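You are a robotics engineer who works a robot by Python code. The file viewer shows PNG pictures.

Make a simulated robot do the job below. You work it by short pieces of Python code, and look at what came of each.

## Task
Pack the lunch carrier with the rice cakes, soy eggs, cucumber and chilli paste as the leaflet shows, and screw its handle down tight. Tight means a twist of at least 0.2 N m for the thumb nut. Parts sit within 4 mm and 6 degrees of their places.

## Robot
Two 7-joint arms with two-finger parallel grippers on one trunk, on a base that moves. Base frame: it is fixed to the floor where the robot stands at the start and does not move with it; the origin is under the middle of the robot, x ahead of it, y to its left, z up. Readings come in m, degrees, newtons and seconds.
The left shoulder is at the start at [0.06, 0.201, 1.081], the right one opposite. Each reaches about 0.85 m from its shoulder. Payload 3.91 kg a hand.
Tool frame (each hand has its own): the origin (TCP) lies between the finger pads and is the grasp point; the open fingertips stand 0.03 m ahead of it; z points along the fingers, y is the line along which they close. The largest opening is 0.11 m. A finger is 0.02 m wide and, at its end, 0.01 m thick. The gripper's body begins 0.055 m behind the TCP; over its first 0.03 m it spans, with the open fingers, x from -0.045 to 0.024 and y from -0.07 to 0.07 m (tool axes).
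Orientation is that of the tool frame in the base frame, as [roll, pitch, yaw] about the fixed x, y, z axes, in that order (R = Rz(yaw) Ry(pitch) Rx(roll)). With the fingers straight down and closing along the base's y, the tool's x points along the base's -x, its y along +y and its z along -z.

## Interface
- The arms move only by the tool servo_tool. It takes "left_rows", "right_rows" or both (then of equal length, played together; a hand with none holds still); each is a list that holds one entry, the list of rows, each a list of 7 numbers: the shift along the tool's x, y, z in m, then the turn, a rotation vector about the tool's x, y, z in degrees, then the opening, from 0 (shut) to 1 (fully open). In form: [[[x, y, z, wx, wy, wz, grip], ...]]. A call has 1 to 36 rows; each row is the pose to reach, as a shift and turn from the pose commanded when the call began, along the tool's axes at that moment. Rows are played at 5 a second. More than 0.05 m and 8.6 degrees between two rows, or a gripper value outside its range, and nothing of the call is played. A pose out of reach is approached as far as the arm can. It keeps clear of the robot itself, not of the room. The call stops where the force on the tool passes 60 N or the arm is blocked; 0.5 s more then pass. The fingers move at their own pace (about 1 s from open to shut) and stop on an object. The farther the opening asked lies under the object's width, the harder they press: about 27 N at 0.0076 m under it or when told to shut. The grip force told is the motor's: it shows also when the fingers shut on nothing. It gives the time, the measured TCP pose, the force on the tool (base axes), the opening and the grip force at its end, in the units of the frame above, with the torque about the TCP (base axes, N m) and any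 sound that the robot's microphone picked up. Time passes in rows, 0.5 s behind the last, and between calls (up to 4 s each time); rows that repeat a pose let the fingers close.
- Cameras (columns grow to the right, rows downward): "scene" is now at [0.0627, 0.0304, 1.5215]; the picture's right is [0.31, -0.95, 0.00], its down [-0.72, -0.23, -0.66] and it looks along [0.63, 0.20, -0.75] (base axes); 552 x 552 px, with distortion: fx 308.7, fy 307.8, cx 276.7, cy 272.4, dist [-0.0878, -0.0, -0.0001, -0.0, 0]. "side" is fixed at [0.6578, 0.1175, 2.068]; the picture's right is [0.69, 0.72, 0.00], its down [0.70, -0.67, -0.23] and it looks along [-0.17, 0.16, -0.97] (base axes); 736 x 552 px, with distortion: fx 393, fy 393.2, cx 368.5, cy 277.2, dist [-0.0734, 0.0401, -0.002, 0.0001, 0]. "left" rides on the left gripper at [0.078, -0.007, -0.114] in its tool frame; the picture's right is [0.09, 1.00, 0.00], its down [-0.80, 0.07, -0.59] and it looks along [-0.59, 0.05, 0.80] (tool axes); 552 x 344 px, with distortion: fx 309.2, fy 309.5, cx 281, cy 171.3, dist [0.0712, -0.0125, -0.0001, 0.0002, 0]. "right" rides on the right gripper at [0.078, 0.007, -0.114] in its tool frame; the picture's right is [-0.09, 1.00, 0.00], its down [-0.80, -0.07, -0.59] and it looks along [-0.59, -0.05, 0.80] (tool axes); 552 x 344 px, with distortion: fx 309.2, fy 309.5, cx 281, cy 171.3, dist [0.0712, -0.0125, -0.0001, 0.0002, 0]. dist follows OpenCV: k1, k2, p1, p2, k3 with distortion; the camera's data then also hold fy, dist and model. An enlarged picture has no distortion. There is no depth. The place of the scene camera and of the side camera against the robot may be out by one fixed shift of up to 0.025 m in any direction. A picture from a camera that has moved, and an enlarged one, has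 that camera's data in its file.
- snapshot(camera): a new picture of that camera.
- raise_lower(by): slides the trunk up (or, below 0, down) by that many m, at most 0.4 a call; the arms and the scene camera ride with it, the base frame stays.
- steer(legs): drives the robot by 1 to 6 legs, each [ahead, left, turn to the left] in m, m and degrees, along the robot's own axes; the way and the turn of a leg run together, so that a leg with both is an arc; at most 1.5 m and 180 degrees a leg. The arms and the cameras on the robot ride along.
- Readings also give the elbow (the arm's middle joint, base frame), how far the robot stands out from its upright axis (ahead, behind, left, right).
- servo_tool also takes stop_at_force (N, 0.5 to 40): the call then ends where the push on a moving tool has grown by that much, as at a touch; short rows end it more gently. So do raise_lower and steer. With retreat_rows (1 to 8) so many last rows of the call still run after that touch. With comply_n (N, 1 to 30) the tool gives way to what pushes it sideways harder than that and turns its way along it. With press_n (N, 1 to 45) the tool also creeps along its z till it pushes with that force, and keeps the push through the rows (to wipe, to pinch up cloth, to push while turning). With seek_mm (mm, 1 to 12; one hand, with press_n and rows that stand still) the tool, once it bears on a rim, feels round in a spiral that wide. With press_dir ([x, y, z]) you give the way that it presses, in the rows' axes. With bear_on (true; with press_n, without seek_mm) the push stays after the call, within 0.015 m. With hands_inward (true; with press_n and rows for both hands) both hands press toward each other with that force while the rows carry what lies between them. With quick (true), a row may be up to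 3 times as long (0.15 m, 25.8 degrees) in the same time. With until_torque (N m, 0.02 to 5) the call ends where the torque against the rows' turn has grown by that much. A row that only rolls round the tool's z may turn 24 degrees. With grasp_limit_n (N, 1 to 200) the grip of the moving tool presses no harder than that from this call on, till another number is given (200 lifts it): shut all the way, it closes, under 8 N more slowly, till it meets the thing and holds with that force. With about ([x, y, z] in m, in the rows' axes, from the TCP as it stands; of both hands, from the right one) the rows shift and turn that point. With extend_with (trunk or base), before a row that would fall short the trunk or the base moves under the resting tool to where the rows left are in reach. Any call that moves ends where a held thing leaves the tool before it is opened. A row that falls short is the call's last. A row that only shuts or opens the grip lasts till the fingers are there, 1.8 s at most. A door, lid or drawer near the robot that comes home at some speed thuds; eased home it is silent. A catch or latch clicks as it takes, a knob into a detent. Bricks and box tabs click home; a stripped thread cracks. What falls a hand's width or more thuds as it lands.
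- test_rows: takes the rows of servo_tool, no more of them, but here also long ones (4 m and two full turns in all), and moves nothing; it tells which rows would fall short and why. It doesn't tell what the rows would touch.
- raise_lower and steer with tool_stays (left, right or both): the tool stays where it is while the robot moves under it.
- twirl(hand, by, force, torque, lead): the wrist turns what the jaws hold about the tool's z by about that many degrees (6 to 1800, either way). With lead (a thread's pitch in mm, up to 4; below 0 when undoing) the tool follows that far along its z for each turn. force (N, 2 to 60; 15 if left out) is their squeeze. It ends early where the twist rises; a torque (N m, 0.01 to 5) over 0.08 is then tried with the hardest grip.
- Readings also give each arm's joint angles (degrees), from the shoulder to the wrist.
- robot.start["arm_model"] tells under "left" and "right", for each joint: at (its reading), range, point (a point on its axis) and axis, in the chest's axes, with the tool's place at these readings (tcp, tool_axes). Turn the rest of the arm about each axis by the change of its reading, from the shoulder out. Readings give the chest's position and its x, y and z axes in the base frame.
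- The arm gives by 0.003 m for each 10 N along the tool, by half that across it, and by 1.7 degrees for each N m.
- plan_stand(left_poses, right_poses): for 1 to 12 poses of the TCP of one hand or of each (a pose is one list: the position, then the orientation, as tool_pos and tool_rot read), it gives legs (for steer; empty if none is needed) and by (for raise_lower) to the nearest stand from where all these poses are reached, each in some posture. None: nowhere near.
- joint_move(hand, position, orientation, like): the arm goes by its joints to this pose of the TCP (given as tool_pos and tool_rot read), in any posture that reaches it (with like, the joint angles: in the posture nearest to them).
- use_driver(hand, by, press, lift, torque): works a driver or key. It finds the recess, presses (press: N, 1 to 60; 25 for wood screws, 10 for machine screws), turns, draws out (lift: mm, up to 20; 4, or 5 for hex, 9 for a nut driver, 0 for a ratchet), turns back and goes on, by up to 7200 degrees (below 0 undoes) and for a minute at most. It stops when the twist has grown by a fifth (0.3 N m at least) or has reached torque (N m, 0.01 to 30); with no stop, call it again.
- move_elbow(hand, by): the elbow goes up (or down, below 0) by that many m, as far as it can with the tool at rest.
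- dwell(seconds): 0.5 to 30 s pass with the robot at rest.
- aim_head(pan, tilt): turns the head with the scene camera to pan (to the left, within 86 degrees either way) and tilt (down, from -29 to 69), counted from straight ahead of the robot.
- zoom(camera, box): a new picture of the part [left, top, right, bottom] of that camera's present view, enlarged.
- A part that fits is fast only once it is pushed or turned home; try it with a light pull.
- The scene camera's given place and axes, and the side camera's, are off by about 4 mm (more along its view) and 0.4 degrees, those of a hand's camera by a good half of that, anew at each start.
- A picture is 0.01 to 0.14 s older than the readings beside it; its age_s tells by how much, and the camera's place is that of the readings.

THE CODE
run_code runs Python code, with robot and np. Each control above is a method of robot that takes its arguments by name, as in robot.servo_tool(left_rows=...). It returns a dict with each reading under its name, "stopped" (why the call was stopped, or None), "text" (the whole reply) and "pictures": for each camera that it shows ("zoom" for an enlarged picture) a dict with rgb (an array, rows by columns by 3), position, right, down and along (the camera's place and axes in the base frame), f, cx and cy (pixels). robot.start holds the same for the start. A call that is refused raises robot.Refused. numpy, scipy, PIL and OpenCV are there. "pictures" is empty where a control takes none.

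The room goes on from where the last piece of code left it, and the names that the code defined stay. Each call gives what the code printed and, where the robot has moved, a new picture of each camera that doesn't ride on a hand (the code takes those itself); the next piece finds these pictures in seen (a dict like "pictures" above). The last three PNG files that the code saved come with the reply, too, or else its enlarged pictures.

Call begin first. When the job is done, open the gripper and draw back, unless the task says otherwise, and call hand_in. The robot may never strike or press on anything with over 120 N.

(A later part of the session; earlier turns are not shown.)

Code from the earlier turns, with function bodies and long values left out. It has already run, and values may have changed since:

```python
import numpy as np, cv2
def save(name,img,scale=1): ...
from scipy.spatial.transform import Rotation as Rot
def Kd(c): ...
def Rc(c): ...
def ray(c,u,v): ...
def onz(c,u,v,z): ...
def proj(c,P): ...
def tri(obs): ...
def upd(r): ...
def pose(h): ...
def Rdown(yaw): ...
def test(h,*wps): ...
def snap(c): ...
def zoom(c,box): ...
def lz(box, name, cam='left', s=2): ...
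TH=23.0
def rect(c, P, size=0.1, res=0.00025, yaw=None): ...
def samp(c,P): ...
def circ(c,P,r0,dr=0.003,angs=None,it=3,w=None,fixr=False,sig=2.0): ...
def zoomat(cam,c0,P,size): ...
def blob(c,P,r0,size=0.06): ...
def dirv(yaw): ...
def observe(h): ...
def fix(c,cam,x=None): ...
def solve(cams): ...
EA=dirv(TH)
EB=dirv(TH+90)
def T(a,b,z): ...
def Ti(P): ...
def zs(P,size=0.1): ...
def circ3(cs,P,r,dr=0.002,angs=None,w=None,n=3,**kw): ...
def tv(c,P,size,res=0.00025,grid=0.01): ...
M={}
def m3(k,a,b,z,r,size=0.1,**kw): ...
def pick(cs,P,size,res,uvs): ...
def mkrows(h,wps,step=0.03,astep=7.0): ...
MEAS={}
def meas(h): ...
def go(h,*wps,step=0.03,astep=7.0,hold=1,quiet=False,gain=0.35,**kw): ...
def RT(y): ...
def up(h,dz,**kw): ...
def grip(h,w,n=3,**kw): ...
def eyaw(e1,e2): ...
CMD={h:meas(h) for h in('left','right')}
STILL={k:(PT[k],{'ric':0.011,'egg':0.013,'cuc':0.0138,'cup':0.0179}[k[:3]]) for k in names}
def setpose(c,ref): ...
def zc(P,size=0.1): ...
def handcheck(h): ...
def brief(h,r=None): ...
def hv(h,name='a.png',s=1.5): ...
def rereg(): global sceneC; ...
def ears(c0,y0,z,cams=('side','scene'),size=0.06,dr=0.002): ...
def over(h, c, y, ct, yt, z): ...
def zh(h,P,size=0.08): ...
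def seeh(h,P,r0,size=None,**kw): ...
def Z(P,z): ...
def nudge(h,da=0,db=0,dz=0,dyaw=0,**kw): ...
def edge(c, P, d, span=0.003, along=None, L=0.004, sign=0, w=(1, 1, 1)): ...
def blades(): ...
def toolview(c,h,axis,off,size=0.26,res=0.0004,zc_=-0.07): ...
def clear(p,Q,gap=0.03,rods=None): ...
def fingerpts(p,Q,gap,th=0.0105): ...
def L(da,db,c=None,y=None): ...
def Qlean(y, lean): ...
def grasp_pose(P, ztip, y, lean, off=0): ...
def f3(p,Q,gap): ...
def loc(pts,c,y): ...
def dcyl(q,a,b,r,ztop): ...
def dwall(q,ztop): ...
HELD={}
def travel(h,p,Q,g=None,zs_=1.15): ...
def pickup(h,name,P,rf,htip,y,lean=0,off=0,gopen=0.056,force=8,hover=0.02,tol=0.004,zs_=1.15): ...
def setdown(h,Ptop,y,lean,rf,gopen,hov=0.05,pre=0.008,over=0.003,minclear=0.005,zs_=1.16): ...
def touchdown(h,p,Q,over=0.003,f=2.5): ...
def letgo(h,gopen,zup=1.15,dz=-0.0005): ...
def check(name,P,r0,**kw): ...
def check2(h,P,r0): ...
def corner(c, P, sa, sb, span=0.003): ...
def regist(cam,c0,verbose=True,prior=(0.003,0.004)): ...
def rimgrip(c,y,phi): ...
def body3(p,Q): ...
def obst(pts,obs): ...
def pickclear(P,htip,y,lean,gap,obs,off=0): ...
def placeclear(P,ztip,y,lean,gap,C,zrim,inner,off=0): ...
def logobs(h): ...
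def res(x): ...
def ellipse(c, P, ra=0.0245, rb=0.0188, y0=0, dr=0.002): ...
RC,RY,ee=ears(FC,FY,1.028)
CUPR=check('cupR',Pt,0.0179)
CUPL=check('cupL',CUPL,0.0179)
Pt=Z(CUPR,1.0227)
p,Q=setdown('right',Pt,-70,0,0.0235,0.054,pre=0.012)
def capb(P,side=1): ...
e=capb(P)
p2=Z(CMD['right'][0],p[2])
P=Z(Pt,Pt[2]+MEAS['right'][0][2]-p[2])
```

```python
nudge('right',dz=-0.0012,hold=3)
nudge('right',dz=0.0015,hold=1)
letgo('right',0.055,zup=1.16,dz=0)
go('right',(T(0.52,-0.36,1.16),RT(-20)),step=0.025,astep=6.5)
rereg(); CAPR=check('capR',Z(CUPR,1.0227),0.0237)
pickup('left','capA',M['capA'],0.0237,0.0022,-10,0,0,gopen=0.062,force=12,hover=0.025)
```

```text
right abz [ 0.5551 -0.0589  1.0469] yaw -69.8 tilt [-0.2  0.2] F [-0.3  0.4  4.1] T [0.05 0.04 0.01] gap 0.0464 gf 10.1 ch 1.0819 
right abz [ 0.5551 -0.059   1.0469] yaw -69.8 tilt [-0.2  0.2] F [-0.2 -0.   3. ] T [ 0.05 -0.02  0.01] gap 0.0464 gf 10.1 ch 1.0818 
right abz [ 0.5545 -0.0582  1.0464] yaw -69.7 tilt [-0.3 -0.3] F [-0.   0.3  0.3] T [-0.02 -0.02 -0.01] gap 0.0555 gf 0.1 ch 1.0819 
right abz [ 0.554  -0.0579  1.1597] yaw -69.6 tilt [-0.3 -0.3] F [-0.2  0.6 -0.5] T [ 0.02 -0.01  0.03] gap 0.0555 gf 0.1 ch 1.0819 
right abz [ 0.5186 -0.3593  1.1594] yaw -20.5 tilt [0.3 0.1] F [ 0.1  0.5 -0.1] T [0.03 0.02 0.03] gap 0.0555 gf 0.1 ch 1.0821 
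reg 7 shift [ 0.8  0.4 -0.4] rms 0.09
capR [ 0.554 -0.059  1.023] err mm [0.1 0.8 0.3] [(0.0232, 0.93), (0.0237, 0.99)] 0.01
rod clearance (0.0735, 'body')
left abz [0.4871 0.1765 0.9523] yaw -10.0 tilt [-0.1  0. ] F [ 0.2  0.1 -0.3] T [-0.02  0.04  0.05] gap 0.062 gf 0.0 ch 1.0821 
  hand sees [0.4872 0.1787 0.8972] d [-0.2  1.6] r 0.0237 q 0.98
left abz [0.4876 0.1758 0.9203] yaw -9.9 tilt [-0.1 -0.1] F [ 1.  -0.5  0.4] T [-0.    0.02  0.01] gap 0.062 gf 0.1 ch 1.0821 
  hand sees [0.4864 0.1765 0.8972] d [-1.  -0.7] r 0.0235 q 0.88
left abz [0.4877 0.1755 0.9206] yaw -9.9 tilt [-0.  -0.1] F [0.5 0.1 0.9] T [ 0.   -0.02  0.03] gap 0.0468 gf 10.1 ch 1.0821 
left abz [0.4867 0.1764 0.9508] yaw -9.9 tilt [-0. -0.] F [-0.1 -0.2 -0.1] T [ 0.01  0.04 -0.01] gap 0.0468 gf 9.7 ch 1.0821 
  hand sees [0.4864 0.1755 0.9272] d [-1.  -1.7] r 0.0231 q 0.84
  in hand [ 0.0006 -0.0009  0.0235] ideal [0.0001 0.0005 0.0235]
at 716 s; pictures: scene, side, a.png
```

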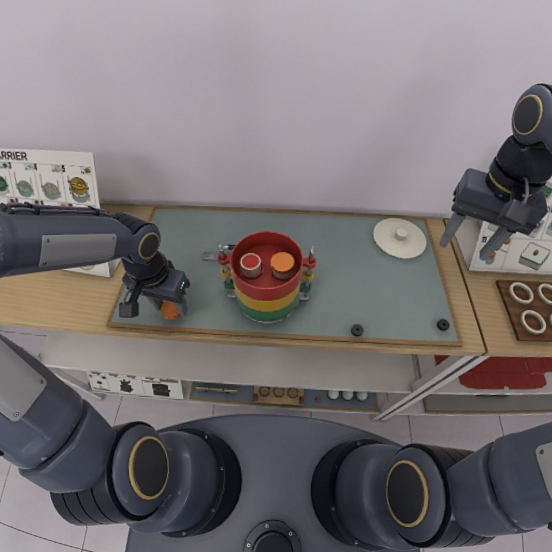

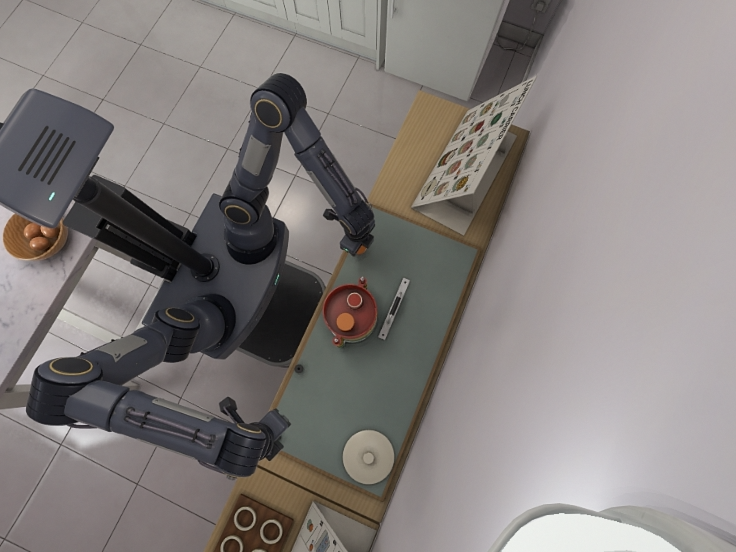

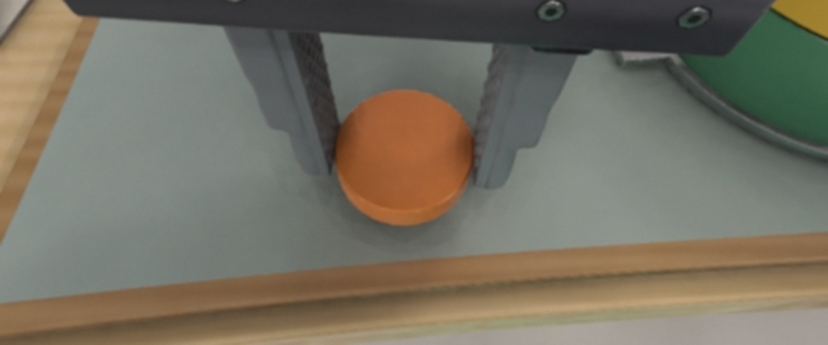

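```python
HELD['left']=np.array([0.0003,-0.0001,0.0235])
CUPL=check('cupL',CUPL,0.0179)
Pt=Z(CUPL,1.0227)
print(placeclear(Pt,1.016,-108,0,0.055,RC,1.032,{'capR':(0.554,-0.059,0.024,1.025)}))
p,Q=setdown('left',Pt,-108,0,0.0235,0.055,pre=0.012)
rereg(); P=Pt+[0,0,0.012]
save('a.png',np.hstack([tv(c,P,0.08,0.00017,0.005) for c in [zs(P,0.09),zc(P,0.09),zh('left',P,0.09)]]))
print('b err',capb(P,1),capb(P,-1))
hv('left','b.png'); print(Ti(Pt))
```

```text
cupL [0.5526 0.0046 1.0204] err mm [-0.   0.1 -0.3] [(0.0179, 1.0), (0.0179, 1.0)] 0.22
(0.0058, 'wall')
rod clearance (0.0368, 'body')
left abz [0.5526 0.0037 1.0961] yaw -108.3 tilt [0.3 0. ] F [-0.1  0.  -0.2] T [ 0.   -0.02  0.01] gap 0.0468 gf 9.9 ch 1.0820 
left abz [0.5522 0.0048 1.0583] yaw -108.2 tilt [0.2 0. ] F [-0.3 -0.2  0.1] T [ 0.03 -0.    0.01] gap 0.0468 gf 9.7 ch 1.0820 
  hand sees [0.5525 0.0043 1.0347] d [-0.1 -0.3] r 0.0237 q 0.90
reg 6 shift [ 0.8 -0.7  0.3] rms 0.10
b err 0.001949999999999964 -0.0004999999999999727
[0.5526 0.0046 1.0227]
at 728 s; pictures: scene, side, a.png, b.png
```

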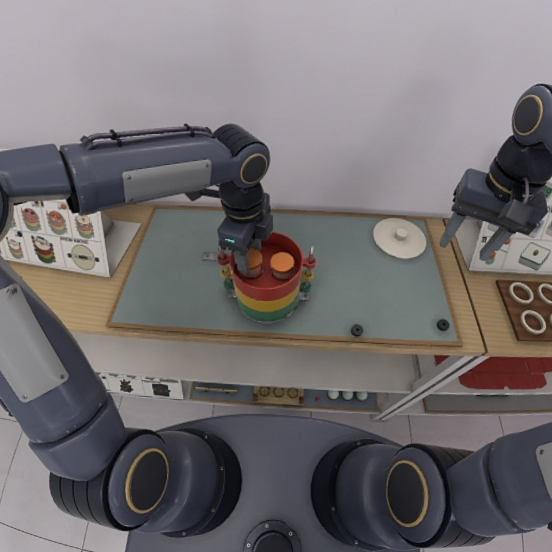

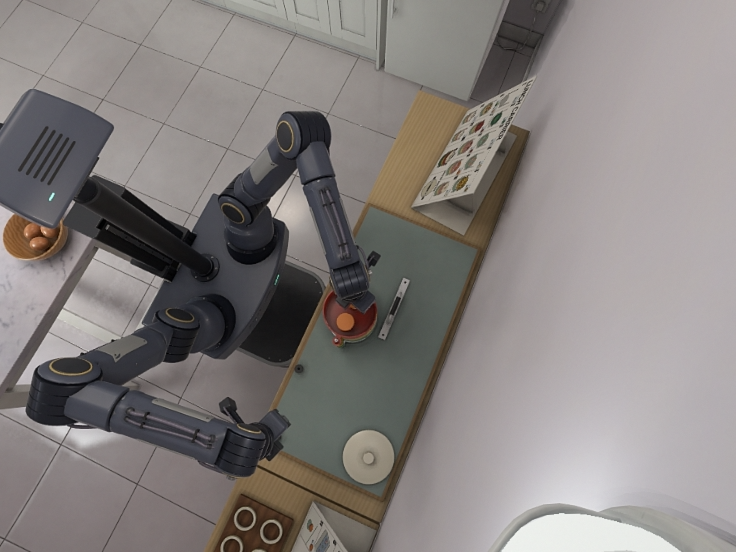

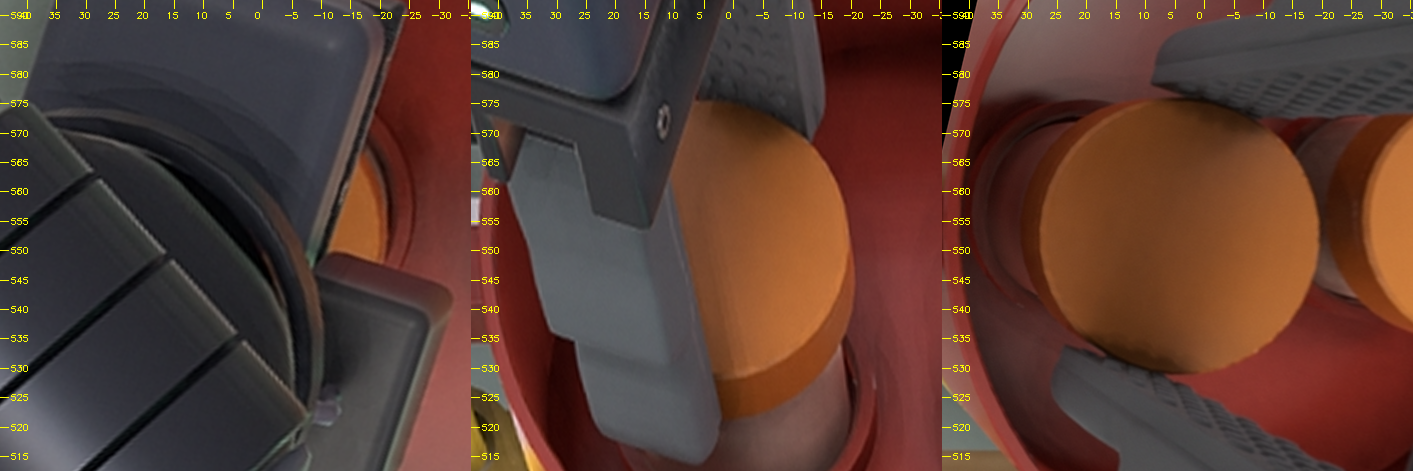

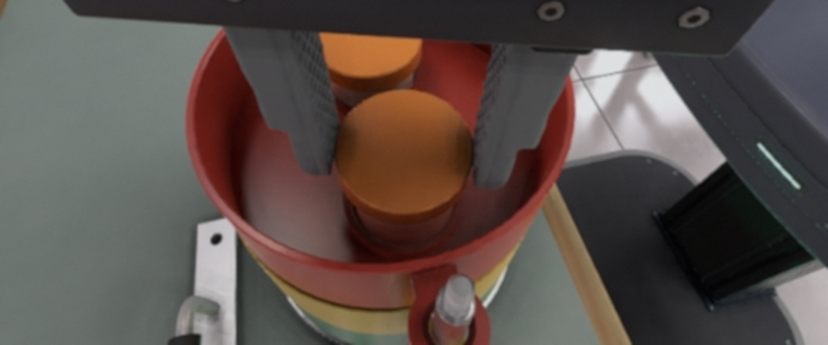

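```python
nudge('left',0.0003,0.0003,-0.002)
p2=Z(CMD['left'][0],p[2])
r=touchdown('left',p2,CMD['left'][1],over=0.003,f=3.5)
P=Z(Pt,Pt[2]+MEAS['left'][0][2]-p[2])
save('a.png',np.hstack([tv(c,P,0.08,0.00017,0.005) for c in [zc(P,0.09),zh('left',P,0.09)]]))
```

```text
left abz [0.5524 0.0046 1.0567] yaw -108.2 tilt [0.2 0. ] F [-0.9 -0.6  0.7] T [ 0.02  0.05 -0.01] gap 0.0468 gf 9.9 ch 1.0820 
left abz [0.5535 0.0044 1.0469] yaw -108.2 tilt [0.3 0. ] F [-0.5 -0.5  0.6] T [ 0.    0.01 -0.02] gap 0.0468 gf 10.7 ch 1.0818 STOP stopped in row 13 (left hand): the force on the tool changed by as much as was asked; the commanded pose now lies on the row's line, as far along as the tool got heard: snap
  rest 0.7 mm above plan touched
at 731 s; pictures: scene, side, a.png
```

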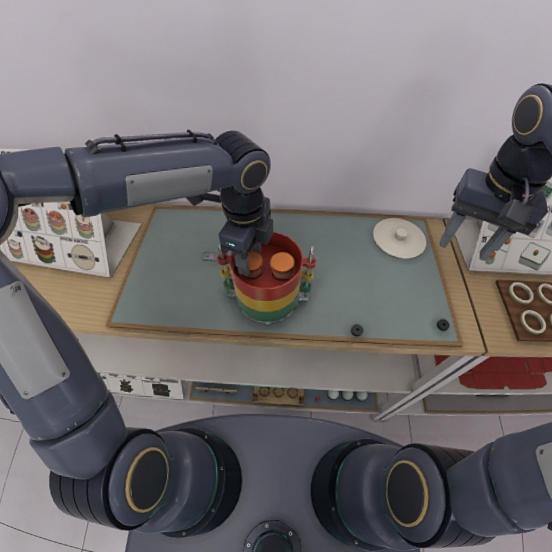

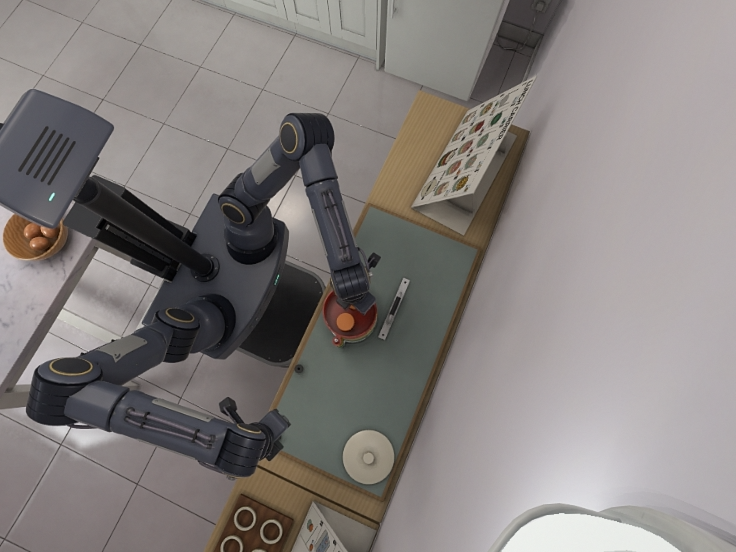

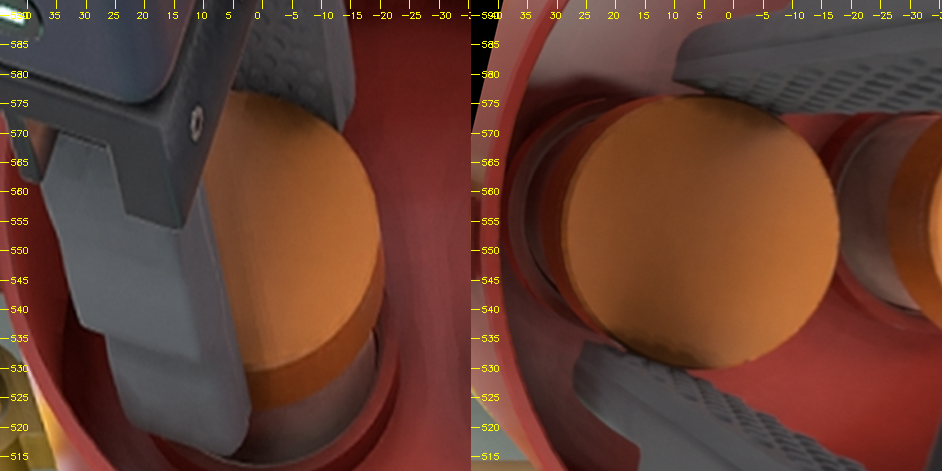

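```python
nudge('left',dz=-0.0015,hold=3)
nudge('left',dz=0.0015,hold=1)
letgo('left',0.055,zup=1.16,dz=0)
go('left',(T(0.47,0.24,1.16),RT(-20)),step=0.025,astep=6.5)
rereg(); CAPL=check('capL',Z(CUPL,1.0227),0.0237); CAPR=check('capR',CAPR,0.0237)
m3('rrim',*Ti(M['rrim']),0.0719,0.2,dr=0.001)
save('c.png',np.hstack([tv(c,Z(RC,1.023),0.16,0.0003,0.01) for c in [zs(RC,0.17),zc(RC,0.17)]]))
K=check('knob',M['knob'],0.0149); c=zc(K,0.16)
for z in(0.893,0.895,0.897,0.899):
    P1,r_,e,fr=circ(c,Z(K,z),0.015,0.002,angs=np.arange(TH+120,TH+230,3),fixr=True); print(z,np.round(Ti(P1-K)[:2]*1000,1),fr)
save('a.png',c['rgb'],1.5)
```

```text
left abz [0.5534 0.0047 1.0468] yaw -108.2 tilt [ 0.3 -0.1] F [ 0.2 -0.9  3.5] T [-0.03  0.07  0.01] gap 0.0468 gf 10.3 ch 1.0819 
left abz [0.5535 0.0046 1.0468] yaw -108.2 tilt [0.3 0.1] F [1.5 1.  0.9] T [0.01 0.05 0.01] gap 0.0468 gf 10.6 ch 1.0818 
left abz [0.554  0.0047 1.046 ] yaw -108.2 tilt [0.4 0.2] F [-0.  -0.1  0.4] T [-0.   -0.01  0.04] gap 0.0547 gf 0.1 ch 1.0819 
left abz [0.5535 0.0045 1.1598] yaw -108.2 tilt [0.4 0.2] F [ 0.7 -0.3  1.3] T [ 0.03 -0.01  0.01] gap 0.0547 gf 0.1 ch 1.0819 
left abz [0.4701 0.2407 1.16  ] yaw -19.6 tilt [ 0.1 -0.3] F [ 0.1 -0.3 -0.7] T [ 0.05 -0.01 -0.03] gap 0.0547 gf 0.1 ch 1.0824 
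reg 6 shift [-0.5  0.7 -0.3] rms 0.09
capL [0.5534 0.0037 1.0229] err mm [ 0.9 -0.9  0.2] [(0.0233, 0.91), (0.0237, 1.0)] 0.29
capR [ 0.5539 -0.0591  1.023 ] err mm [-0.  -0.1  0. ] [(0.0231, 0.9), (0.0237, 0.99)] 0.01
rrim [ 0.5534 -0.0279  1.0321] [(np.float64(0.0713), 0.96), (np.float64(0.0719), 0.88)] 0.11
knob [ 0.7549 -0.3697  0.9129] err mm [-0.  -0.1 -0.1] [(0.0148, 0.92), (0.0149, 0.98)] 0.07
0.893 [1.2 0.8] 0.6486486486486487
0.895 [ 0.8 -0.3] 1.0
0.897 [-1.   0.7] 1.0
0.899 [-2.7  1.5] 1.0
at 742 s; pictures: scene, side, c.png, a.png
```

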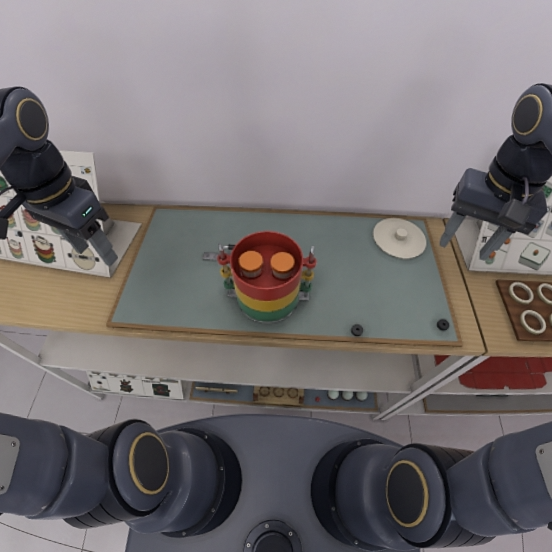

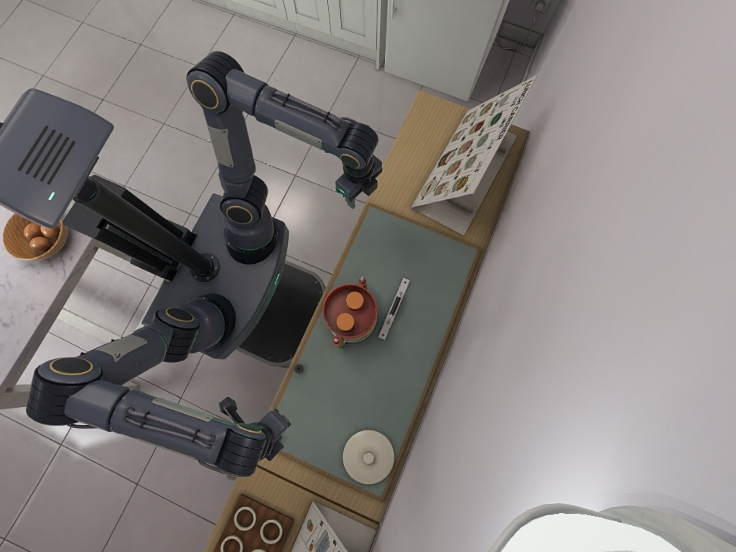

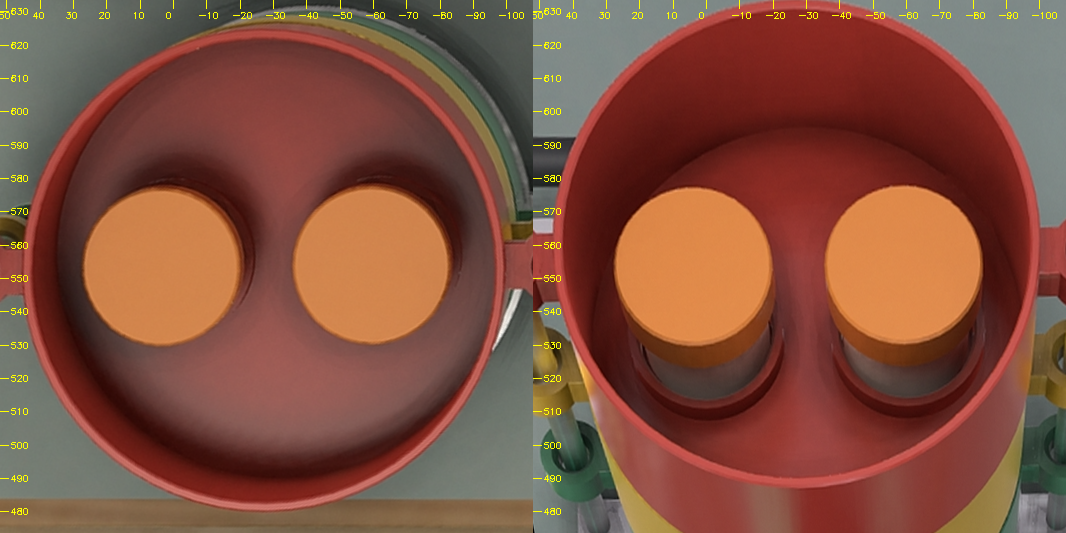

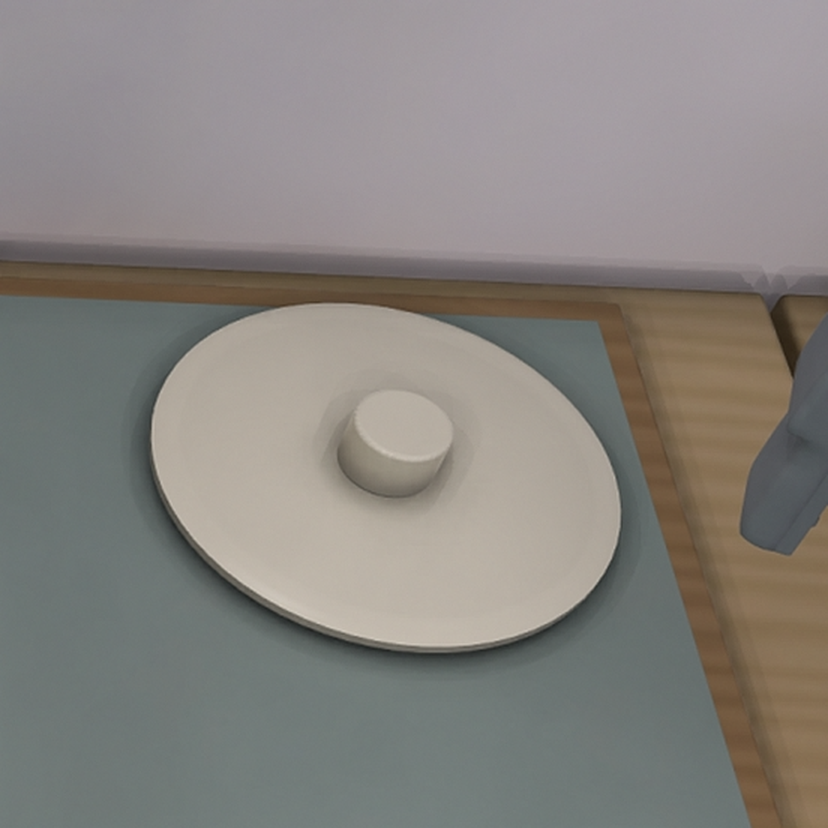

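```python
pickup('right','knob',M['knob'],0.0149,0.0103,0,0,0,gopen=0.05,force=25,hover=0.025)
P=M['lid']+[0,0,0.03]; rereg()
cs=[zs(P,0.2),zc(P,0.2)]; P1,q,e=circ3(cs,P,0.0719,dr=0.003); print(Ti(P1),q,e,'TCP',Ti(MEAS['right'][0]))
save('b.png',cs[1]['rgb'],1.4)
```

```text
rod clearance (0.2454, 'cam')
right abz [ 0.7543 -0.3699  0.9691] yaw -0.2 tilt [-0.1  0.1] F [0.3 0.2 0. ] T [-0.02  0.04  0.01] gap 0.0507 gf 0.1 ch 1.0815 
  hand sees [ 0.7552 -0.3698  0.9129] d [ 0.3 -0.1] r 0.0149 q 0.96
right abz [ 0.7548 -0.3703  0.9281] yaw -0.2 tilt [-0.1  0.1] F [ 1.   0.5 -0.3] T [0.02 0.   0.03] gap 0.0507 gf 0.1 ch 1.0815 
  hand sees [ 0.7533 -0.3705  0.9129] d [-1.6 -0.9] r 0.0148 q 0.82
right abz [ 0.7557 -0.3699  0.9281] yaw 0.1 tilt [ 0.1 -0.2] F [-0.3  0.1  0.2] T [-0.   -0.03  0.  ] gap 0.0292 gf 27.1 ch 1.0815 
right abz [ 0.7546 -0.3706  0.9577] yaw 0.1 tilt [ 0.1 -0.1] F [ 0.2  0.2 -1.6] T [0.   0.01 0.  ] gap 0.0292 gf 26.9 ch 1.0815 
  hand sees [ 0.7533 -0.3703  0.9429] d [-1.6 -0.6] r 0.0145 q 0.82
  in hand [0.002  0.0002 0.0154] ideal [-0.0001  0.0002  0.0157]
reg 4 shift [ 0.3 -1.2  0.6] rms 0.03
[ 0.7546 -0.3704  0.9225] [(np.float64(0.072), 0.76), (np.float64(0.073), 0.56)] 0.21 TCP [ 0.7546 -0.3706  0.9577]
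at 753 s; pictures: scene, side, a.png, b.png
```

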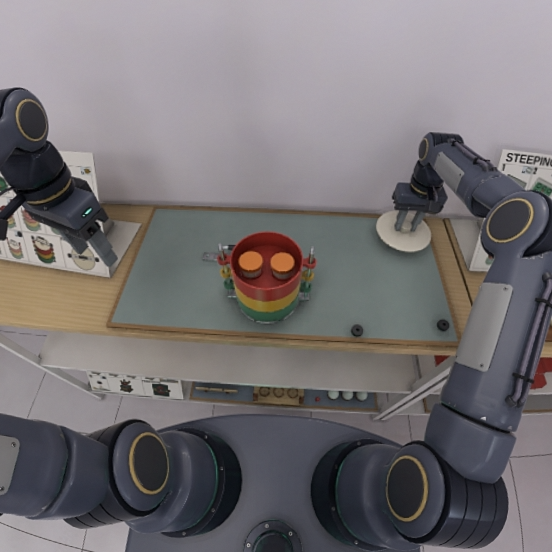

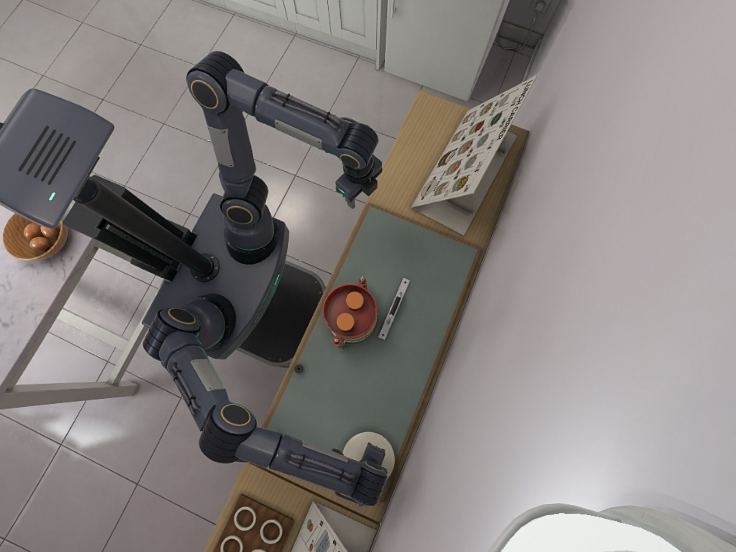

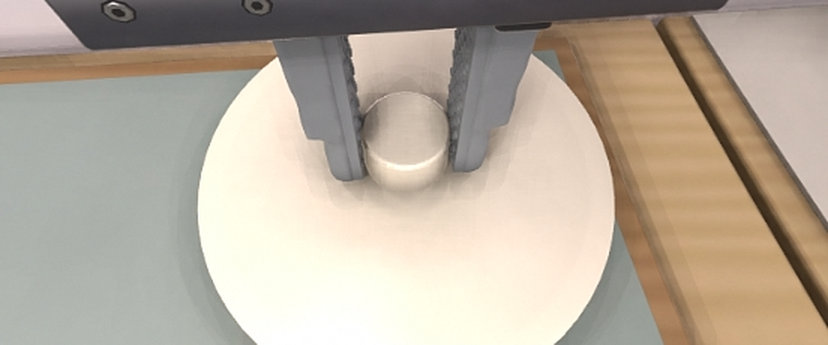

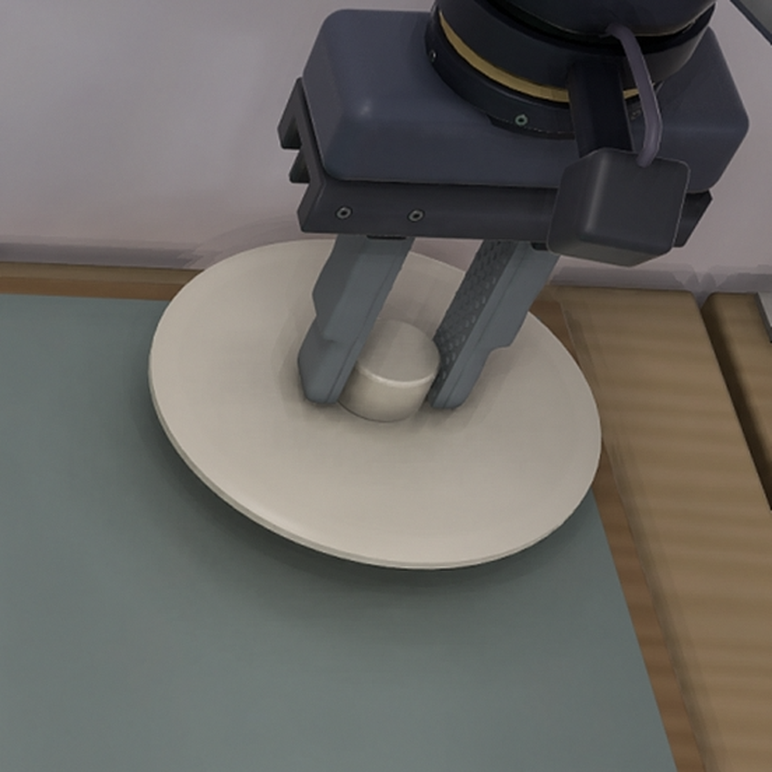

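```python
RC=Z((RC+M['rrim'])/2,1.032)
go('right',(T(0.72,-0.37,1.02),),step=0.012,hold=0,quiet=True)
travel('right',Z(RC,1.08),RT(0),None,1.16)
go('right',(Z(RC,1.13),RT(0)),step=0.01,hold=2)
r=go('right',(Z(RC,1.080),RT(0)),step=0.004,hold=2,stop_at_force=3); assert not r['stopped']
rereg(); P=Z(RC,MEAS['right'][0][2]-0.0345)
cs=[zs(P,0.2),zc(P,0.2)]
for c in cs:
    P1,r_,e,fr=circ(c,P,0.0719,0.002,w=(0,-1,-1)); print(np.round(Ti(P1-P)*1000,1),round(r_,4),fr)
save('a.png',np.hstack([tv(c,P,0.2,0.0003,0.01) for c in cs]))
```

```text
right abz [ 0.554  -0.0284  1.1289] yaw 0.1 tilt [ 0.  -0.2] F [-0.3  0.  -2. ] T [0.01 0.01 0.01] gap 0.0292 gf 27.2 ch 1.0823 
right abz [ 0.5543 -0.0281  1.0802] yaw -0.5 tilt [-0.1  0.4] F [-0.3  0.2 -1.9] T [-0.03 -0.03 -0.01] gap 0.0292 gf 26.6 ch 1.0823 
reg 5 shift [-1.1  0.6 -0.4] rms 0.10
[-0.3 -0.4  0. ] 0.0719 0.8111111111111111
[-0.6  0.2  0. ] 0.0719 0.7333333333333333
at 765 s; pictures: scene, side, a.png
```

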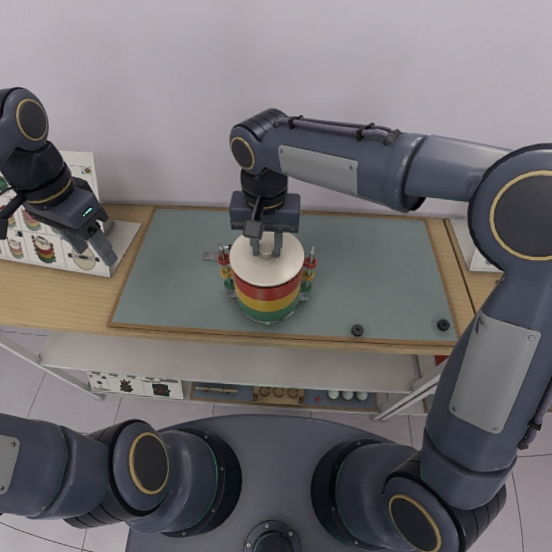

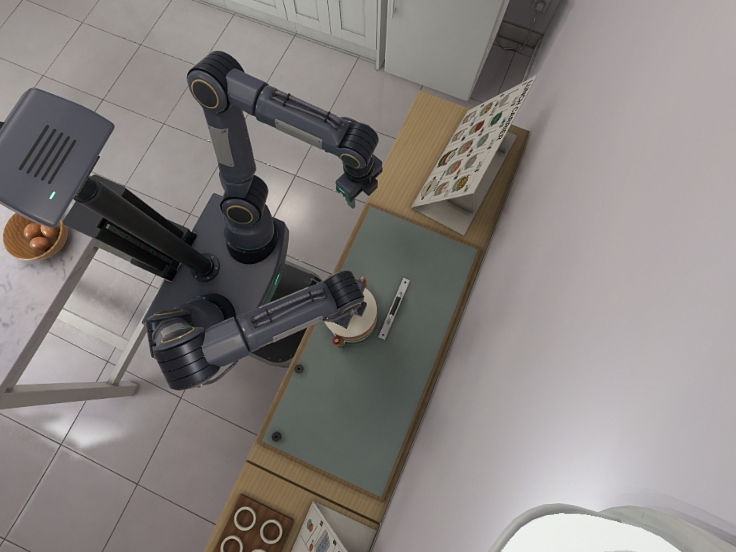

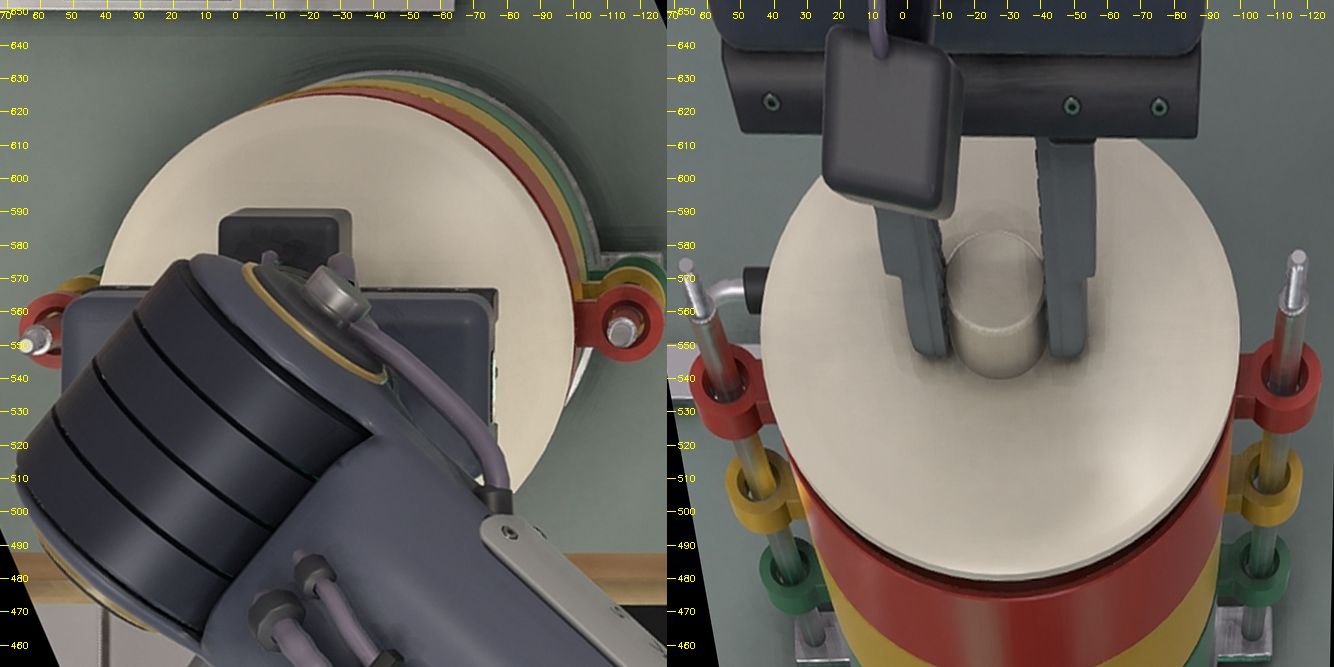

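```python
nudge('right',0.0003,0.0001,-0.002)
r=nudge('right',dz=-0.013,step=0.001,stop_at_force=4,hold=2)
r=nudge('right',dz=-0.001,hold=3)
P=Z(RC,MEAS['right'][0][2]-0.0345); print(P[2])
save('a.png',zc(P+T(-0.03,0,-0.02),0.16)['rgb'],1.7)
```

```text
right abz [ 0.5542 -0.0275  1.0776] yaw -0.5 tilt [0.  0.3] F [-0.3  0.8 -1.6] T [0.   0.03 0.03] gap 0.0292 gf 27.0 ch 1.0823 
right abz [ 0.5537 -0.0269  1.0705] yaw -0.4 tilt [0.  0.2] F [-0.2 -0.3 -0.3] T [-0.1  -0.09 -0.01] gap 0.0292 gf 27.2 ch 1.0822 STOP stopped in row 11 (right hand): the force on the tool changed by as much as was asked; the commanded pose now lies on the row's line, as far along as the tool got
right abz [ 0.5533 -0.0278  1.0701] yaw -0.6 tilt [ 0.1 -0.1] F [-0.4 -0.8  1.2] T [-0.2  -0.11 -0.01] gap 0.0292 gf 26.9 ch 1.0823 
1.0356243500779998
at 769 s; pictures: scene, side, a.png
```

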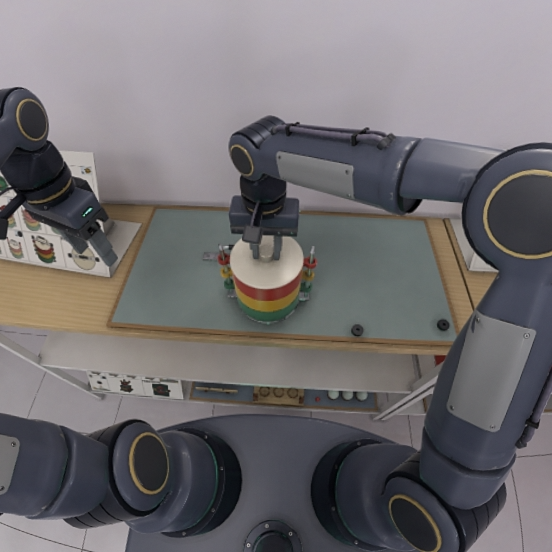

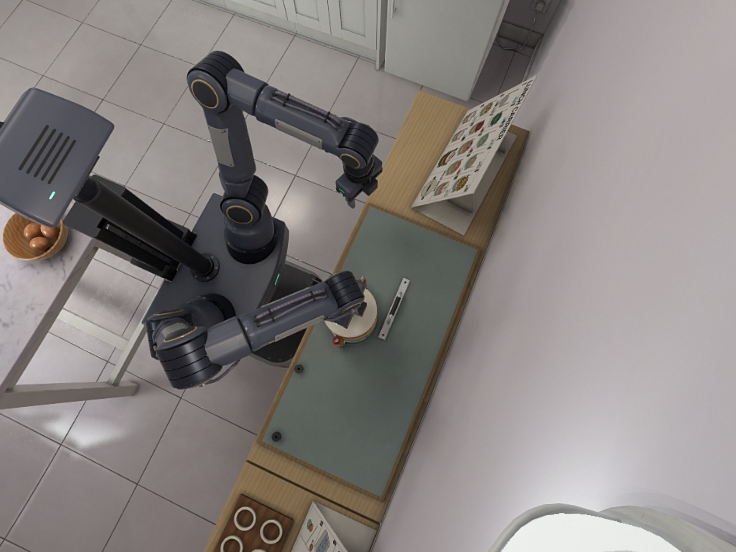

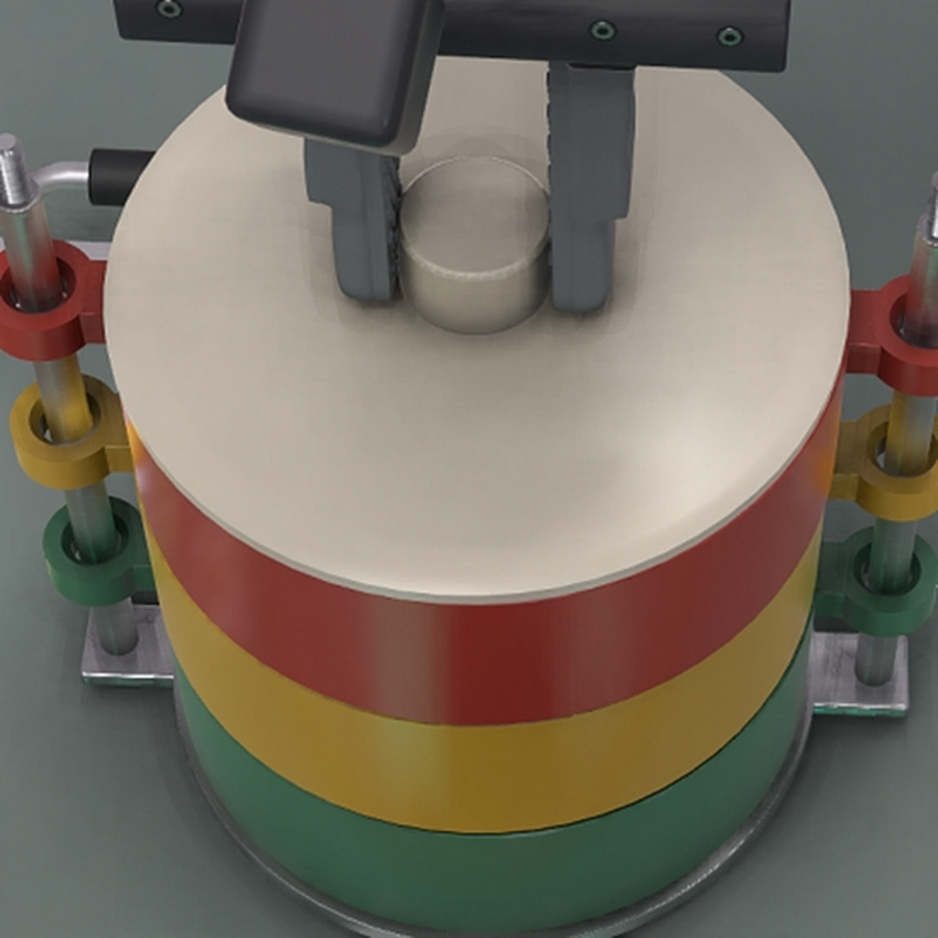

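```python
letgo('right',0.045,zup=1.16,dz=0)
go('right',(T(0.52,-0.33,1.16),RT(-20)),step=0.025,astep=6.5)
rereg()
m3('lidS',*Ti(Z(RC,1.036)),0.0719,0.2,dr=0.002,w=(0,-1,-1)); m3('knobS',*Ti(Z(RC,1.055)),0.0149,dr=0.0015)
m3('tipL',*Ti(M['tipL']),0.002,0.05,dr=0.0008);m3('tipR',*Ti(M['tipR']),0.002,0.05,dr=0.0008)
for k in('hH1','hH2'):
    P1,r_,e,fr=circ(zs(M[k],0.05),M[k],0.0036,0.0015); print(k,Ti(P1),fr)
save('a.png',zc(Z(RC,0.98),0.26)['rgb'],1.6)
HC=(M['hH1']+M['hH2'])/2
save('b.png',tv(zs(HC,0.24),Z(HC,0.932),0.22,0.00025,0.01))
```

```text
right abz [ 0.5534 -0.026   1.0686] yaw -0.0 tilt [-0.   0.2] F [-0.1 -0.2  0.5] T [-0.02 -0.01 -0.02] gap 0.0452 gf 0.0 ch 1.0823 
right abz [ 0.5542 -0.0271  1.1602] yaw 0.0 tilt [0.  0.3] F [-0.  -0.3 -0.1] T [0.04 0.01 0.02] gap 0.0452 gf 0.1 ch 1.0822 
right abz [ 0.5192 -0.3296  1.1603] yaw -19.7 tilt [0.  0.1] F [ 0.3 -0.1 -0.1] T [-0.01  0.   -0.01] gap 0.0452 gf 0.1 ch 1.0829 
reg 5 shift [ 0.8  0.4 -0.4] rms 0.10
lidS [ 0.5531 -0.0274  1.0357] [(np.float64(0.0719), 1.0), (np.float64(0.0719), 0.94)] 0.22
knobS [ 0.553  -0.0273  1.0548] [(np.float64(0.0147), 0.94), (np.float64(0.0149), 0.91)] 0.15
tipL [0.5526 0.0591 1.0714] [(np.float64(0.002), 1.0), (np.float64(0.002), 0.91)] 0.12
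tipR [ 0.555  -0.1148  1.0712] [(np.float64(0.002), 1.0), (np.float64(0.002), 0.94)] 0.07
hH1 [0.6598 0.1352 0.8926] 1.0
hH2 [ 0.6593 -0.0386  0.8927] 1.0
at 777 s; pictures: scene, side, a.png, b.png
```

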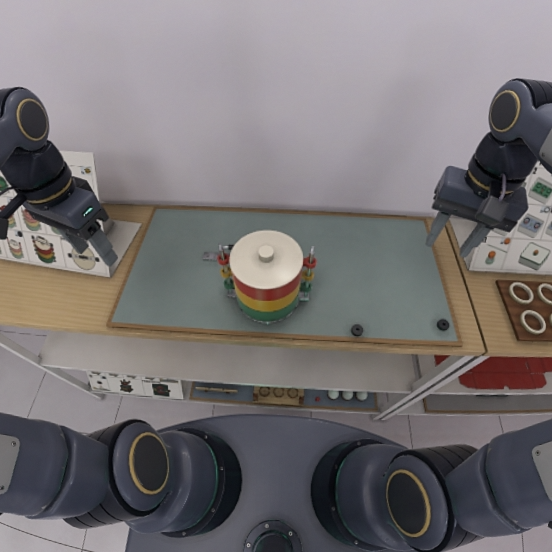

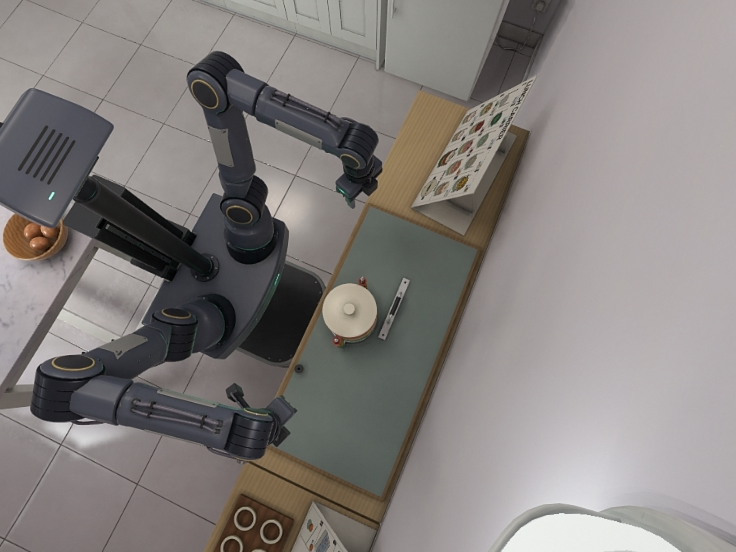

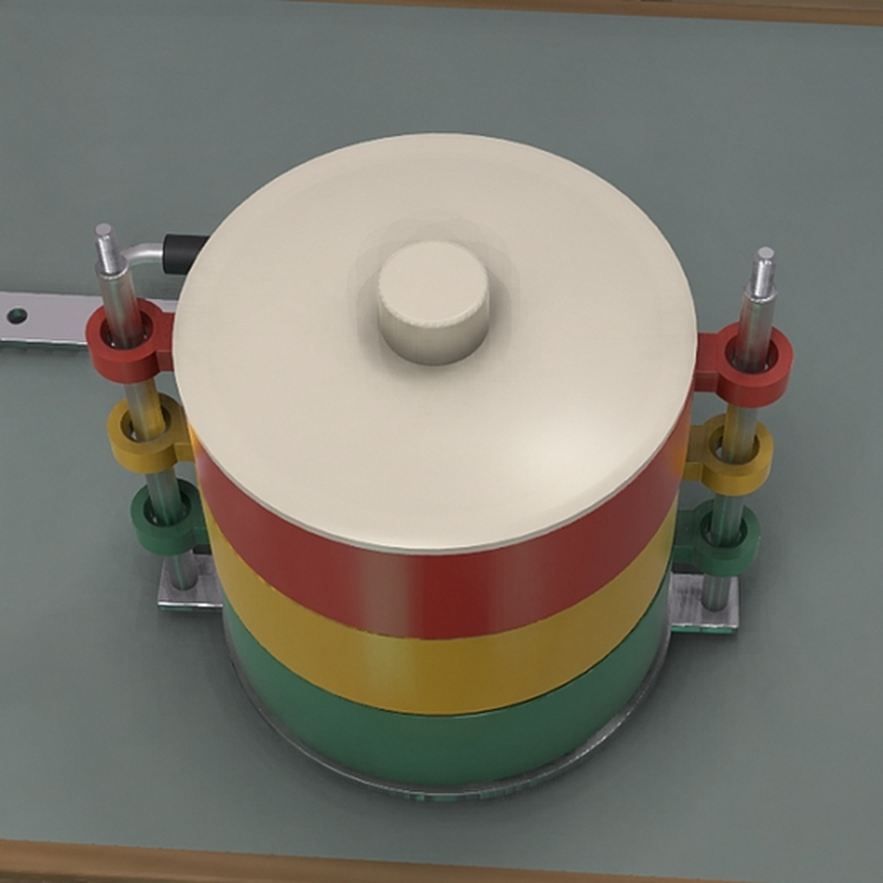

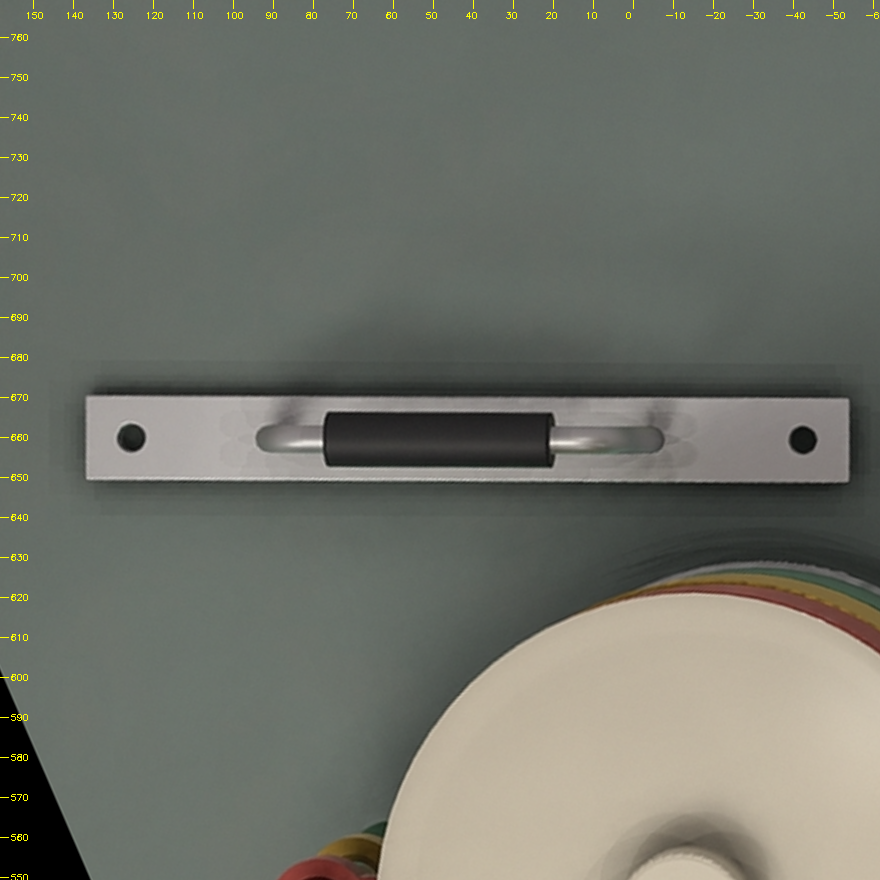

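```python
HY=eyaw(M['hH1'],M['hH2'])
def Qroll(y,roll):  # hand at yaw y-90, body leaning ahead (away from the robot) about the bar's axis
    return Rot.from_rotvec(np.radians(roll)*dirv(TH+y+90))*RT(y-90)
Qh=Qroll(HY,12); print(Ti(Qh.apply([0,0,1])))
ph=Z(HC,0.932)+Qh.apply([0,0,-0.018])
OB={'car':(0.5538,-0.0279,0.074,1.037),'knob':(0.553,-0.0273,0.015,1.056),'earL':(0.5526,0.059,0.012,1.03)}
print([obst(np.vstack([f3(ph+[0,0,d],Qh,0.03),body3(ph+[0,0,d],Qh)]),OB) for d in(0,0.02,0.05,0.1)],clear(ph,Qh,0.03))
for k in('hH1','hH2'): STILL.pop(k,None)
STILL['nutA']=(M['nutA'],0.0036); STILL['nutB']=(M['nutB'],0.0036)
travel('left',ph,Qh,0.03/0.11,1.16)
go('left',(ph+[0,0,0.12],Qh),step=0.015,hold=1,quiet=True,grasp_limit_n=200)
r=go('left',(ph+[0,0,0.03],Qh),step=0.005,hold=2,stop_at_force=4); assert not r['stopped']
hv('left'); save('b.png',tv(zs(HC,0.26),HC,0.24,0.0003,0.01))
```

```text
[-0.2079  0.0008 -0.9781]
[(0.0103, 'car'), (0.0103, 'car'), (0.0288, 'car'), (0.0288, 'car')] (0.0629, 'body')
left abz [0.6628 0.0491 0.9799] yaw -90.3 tilt [-11.8   0.1] F [ 0.5 -0.1 -0.1] T [ 0.   -0.02 -0.01] gap 0.0295 gf 0.1 ch 1.0832
at 786 s; pictures: scene, side, a.png, b.png
```

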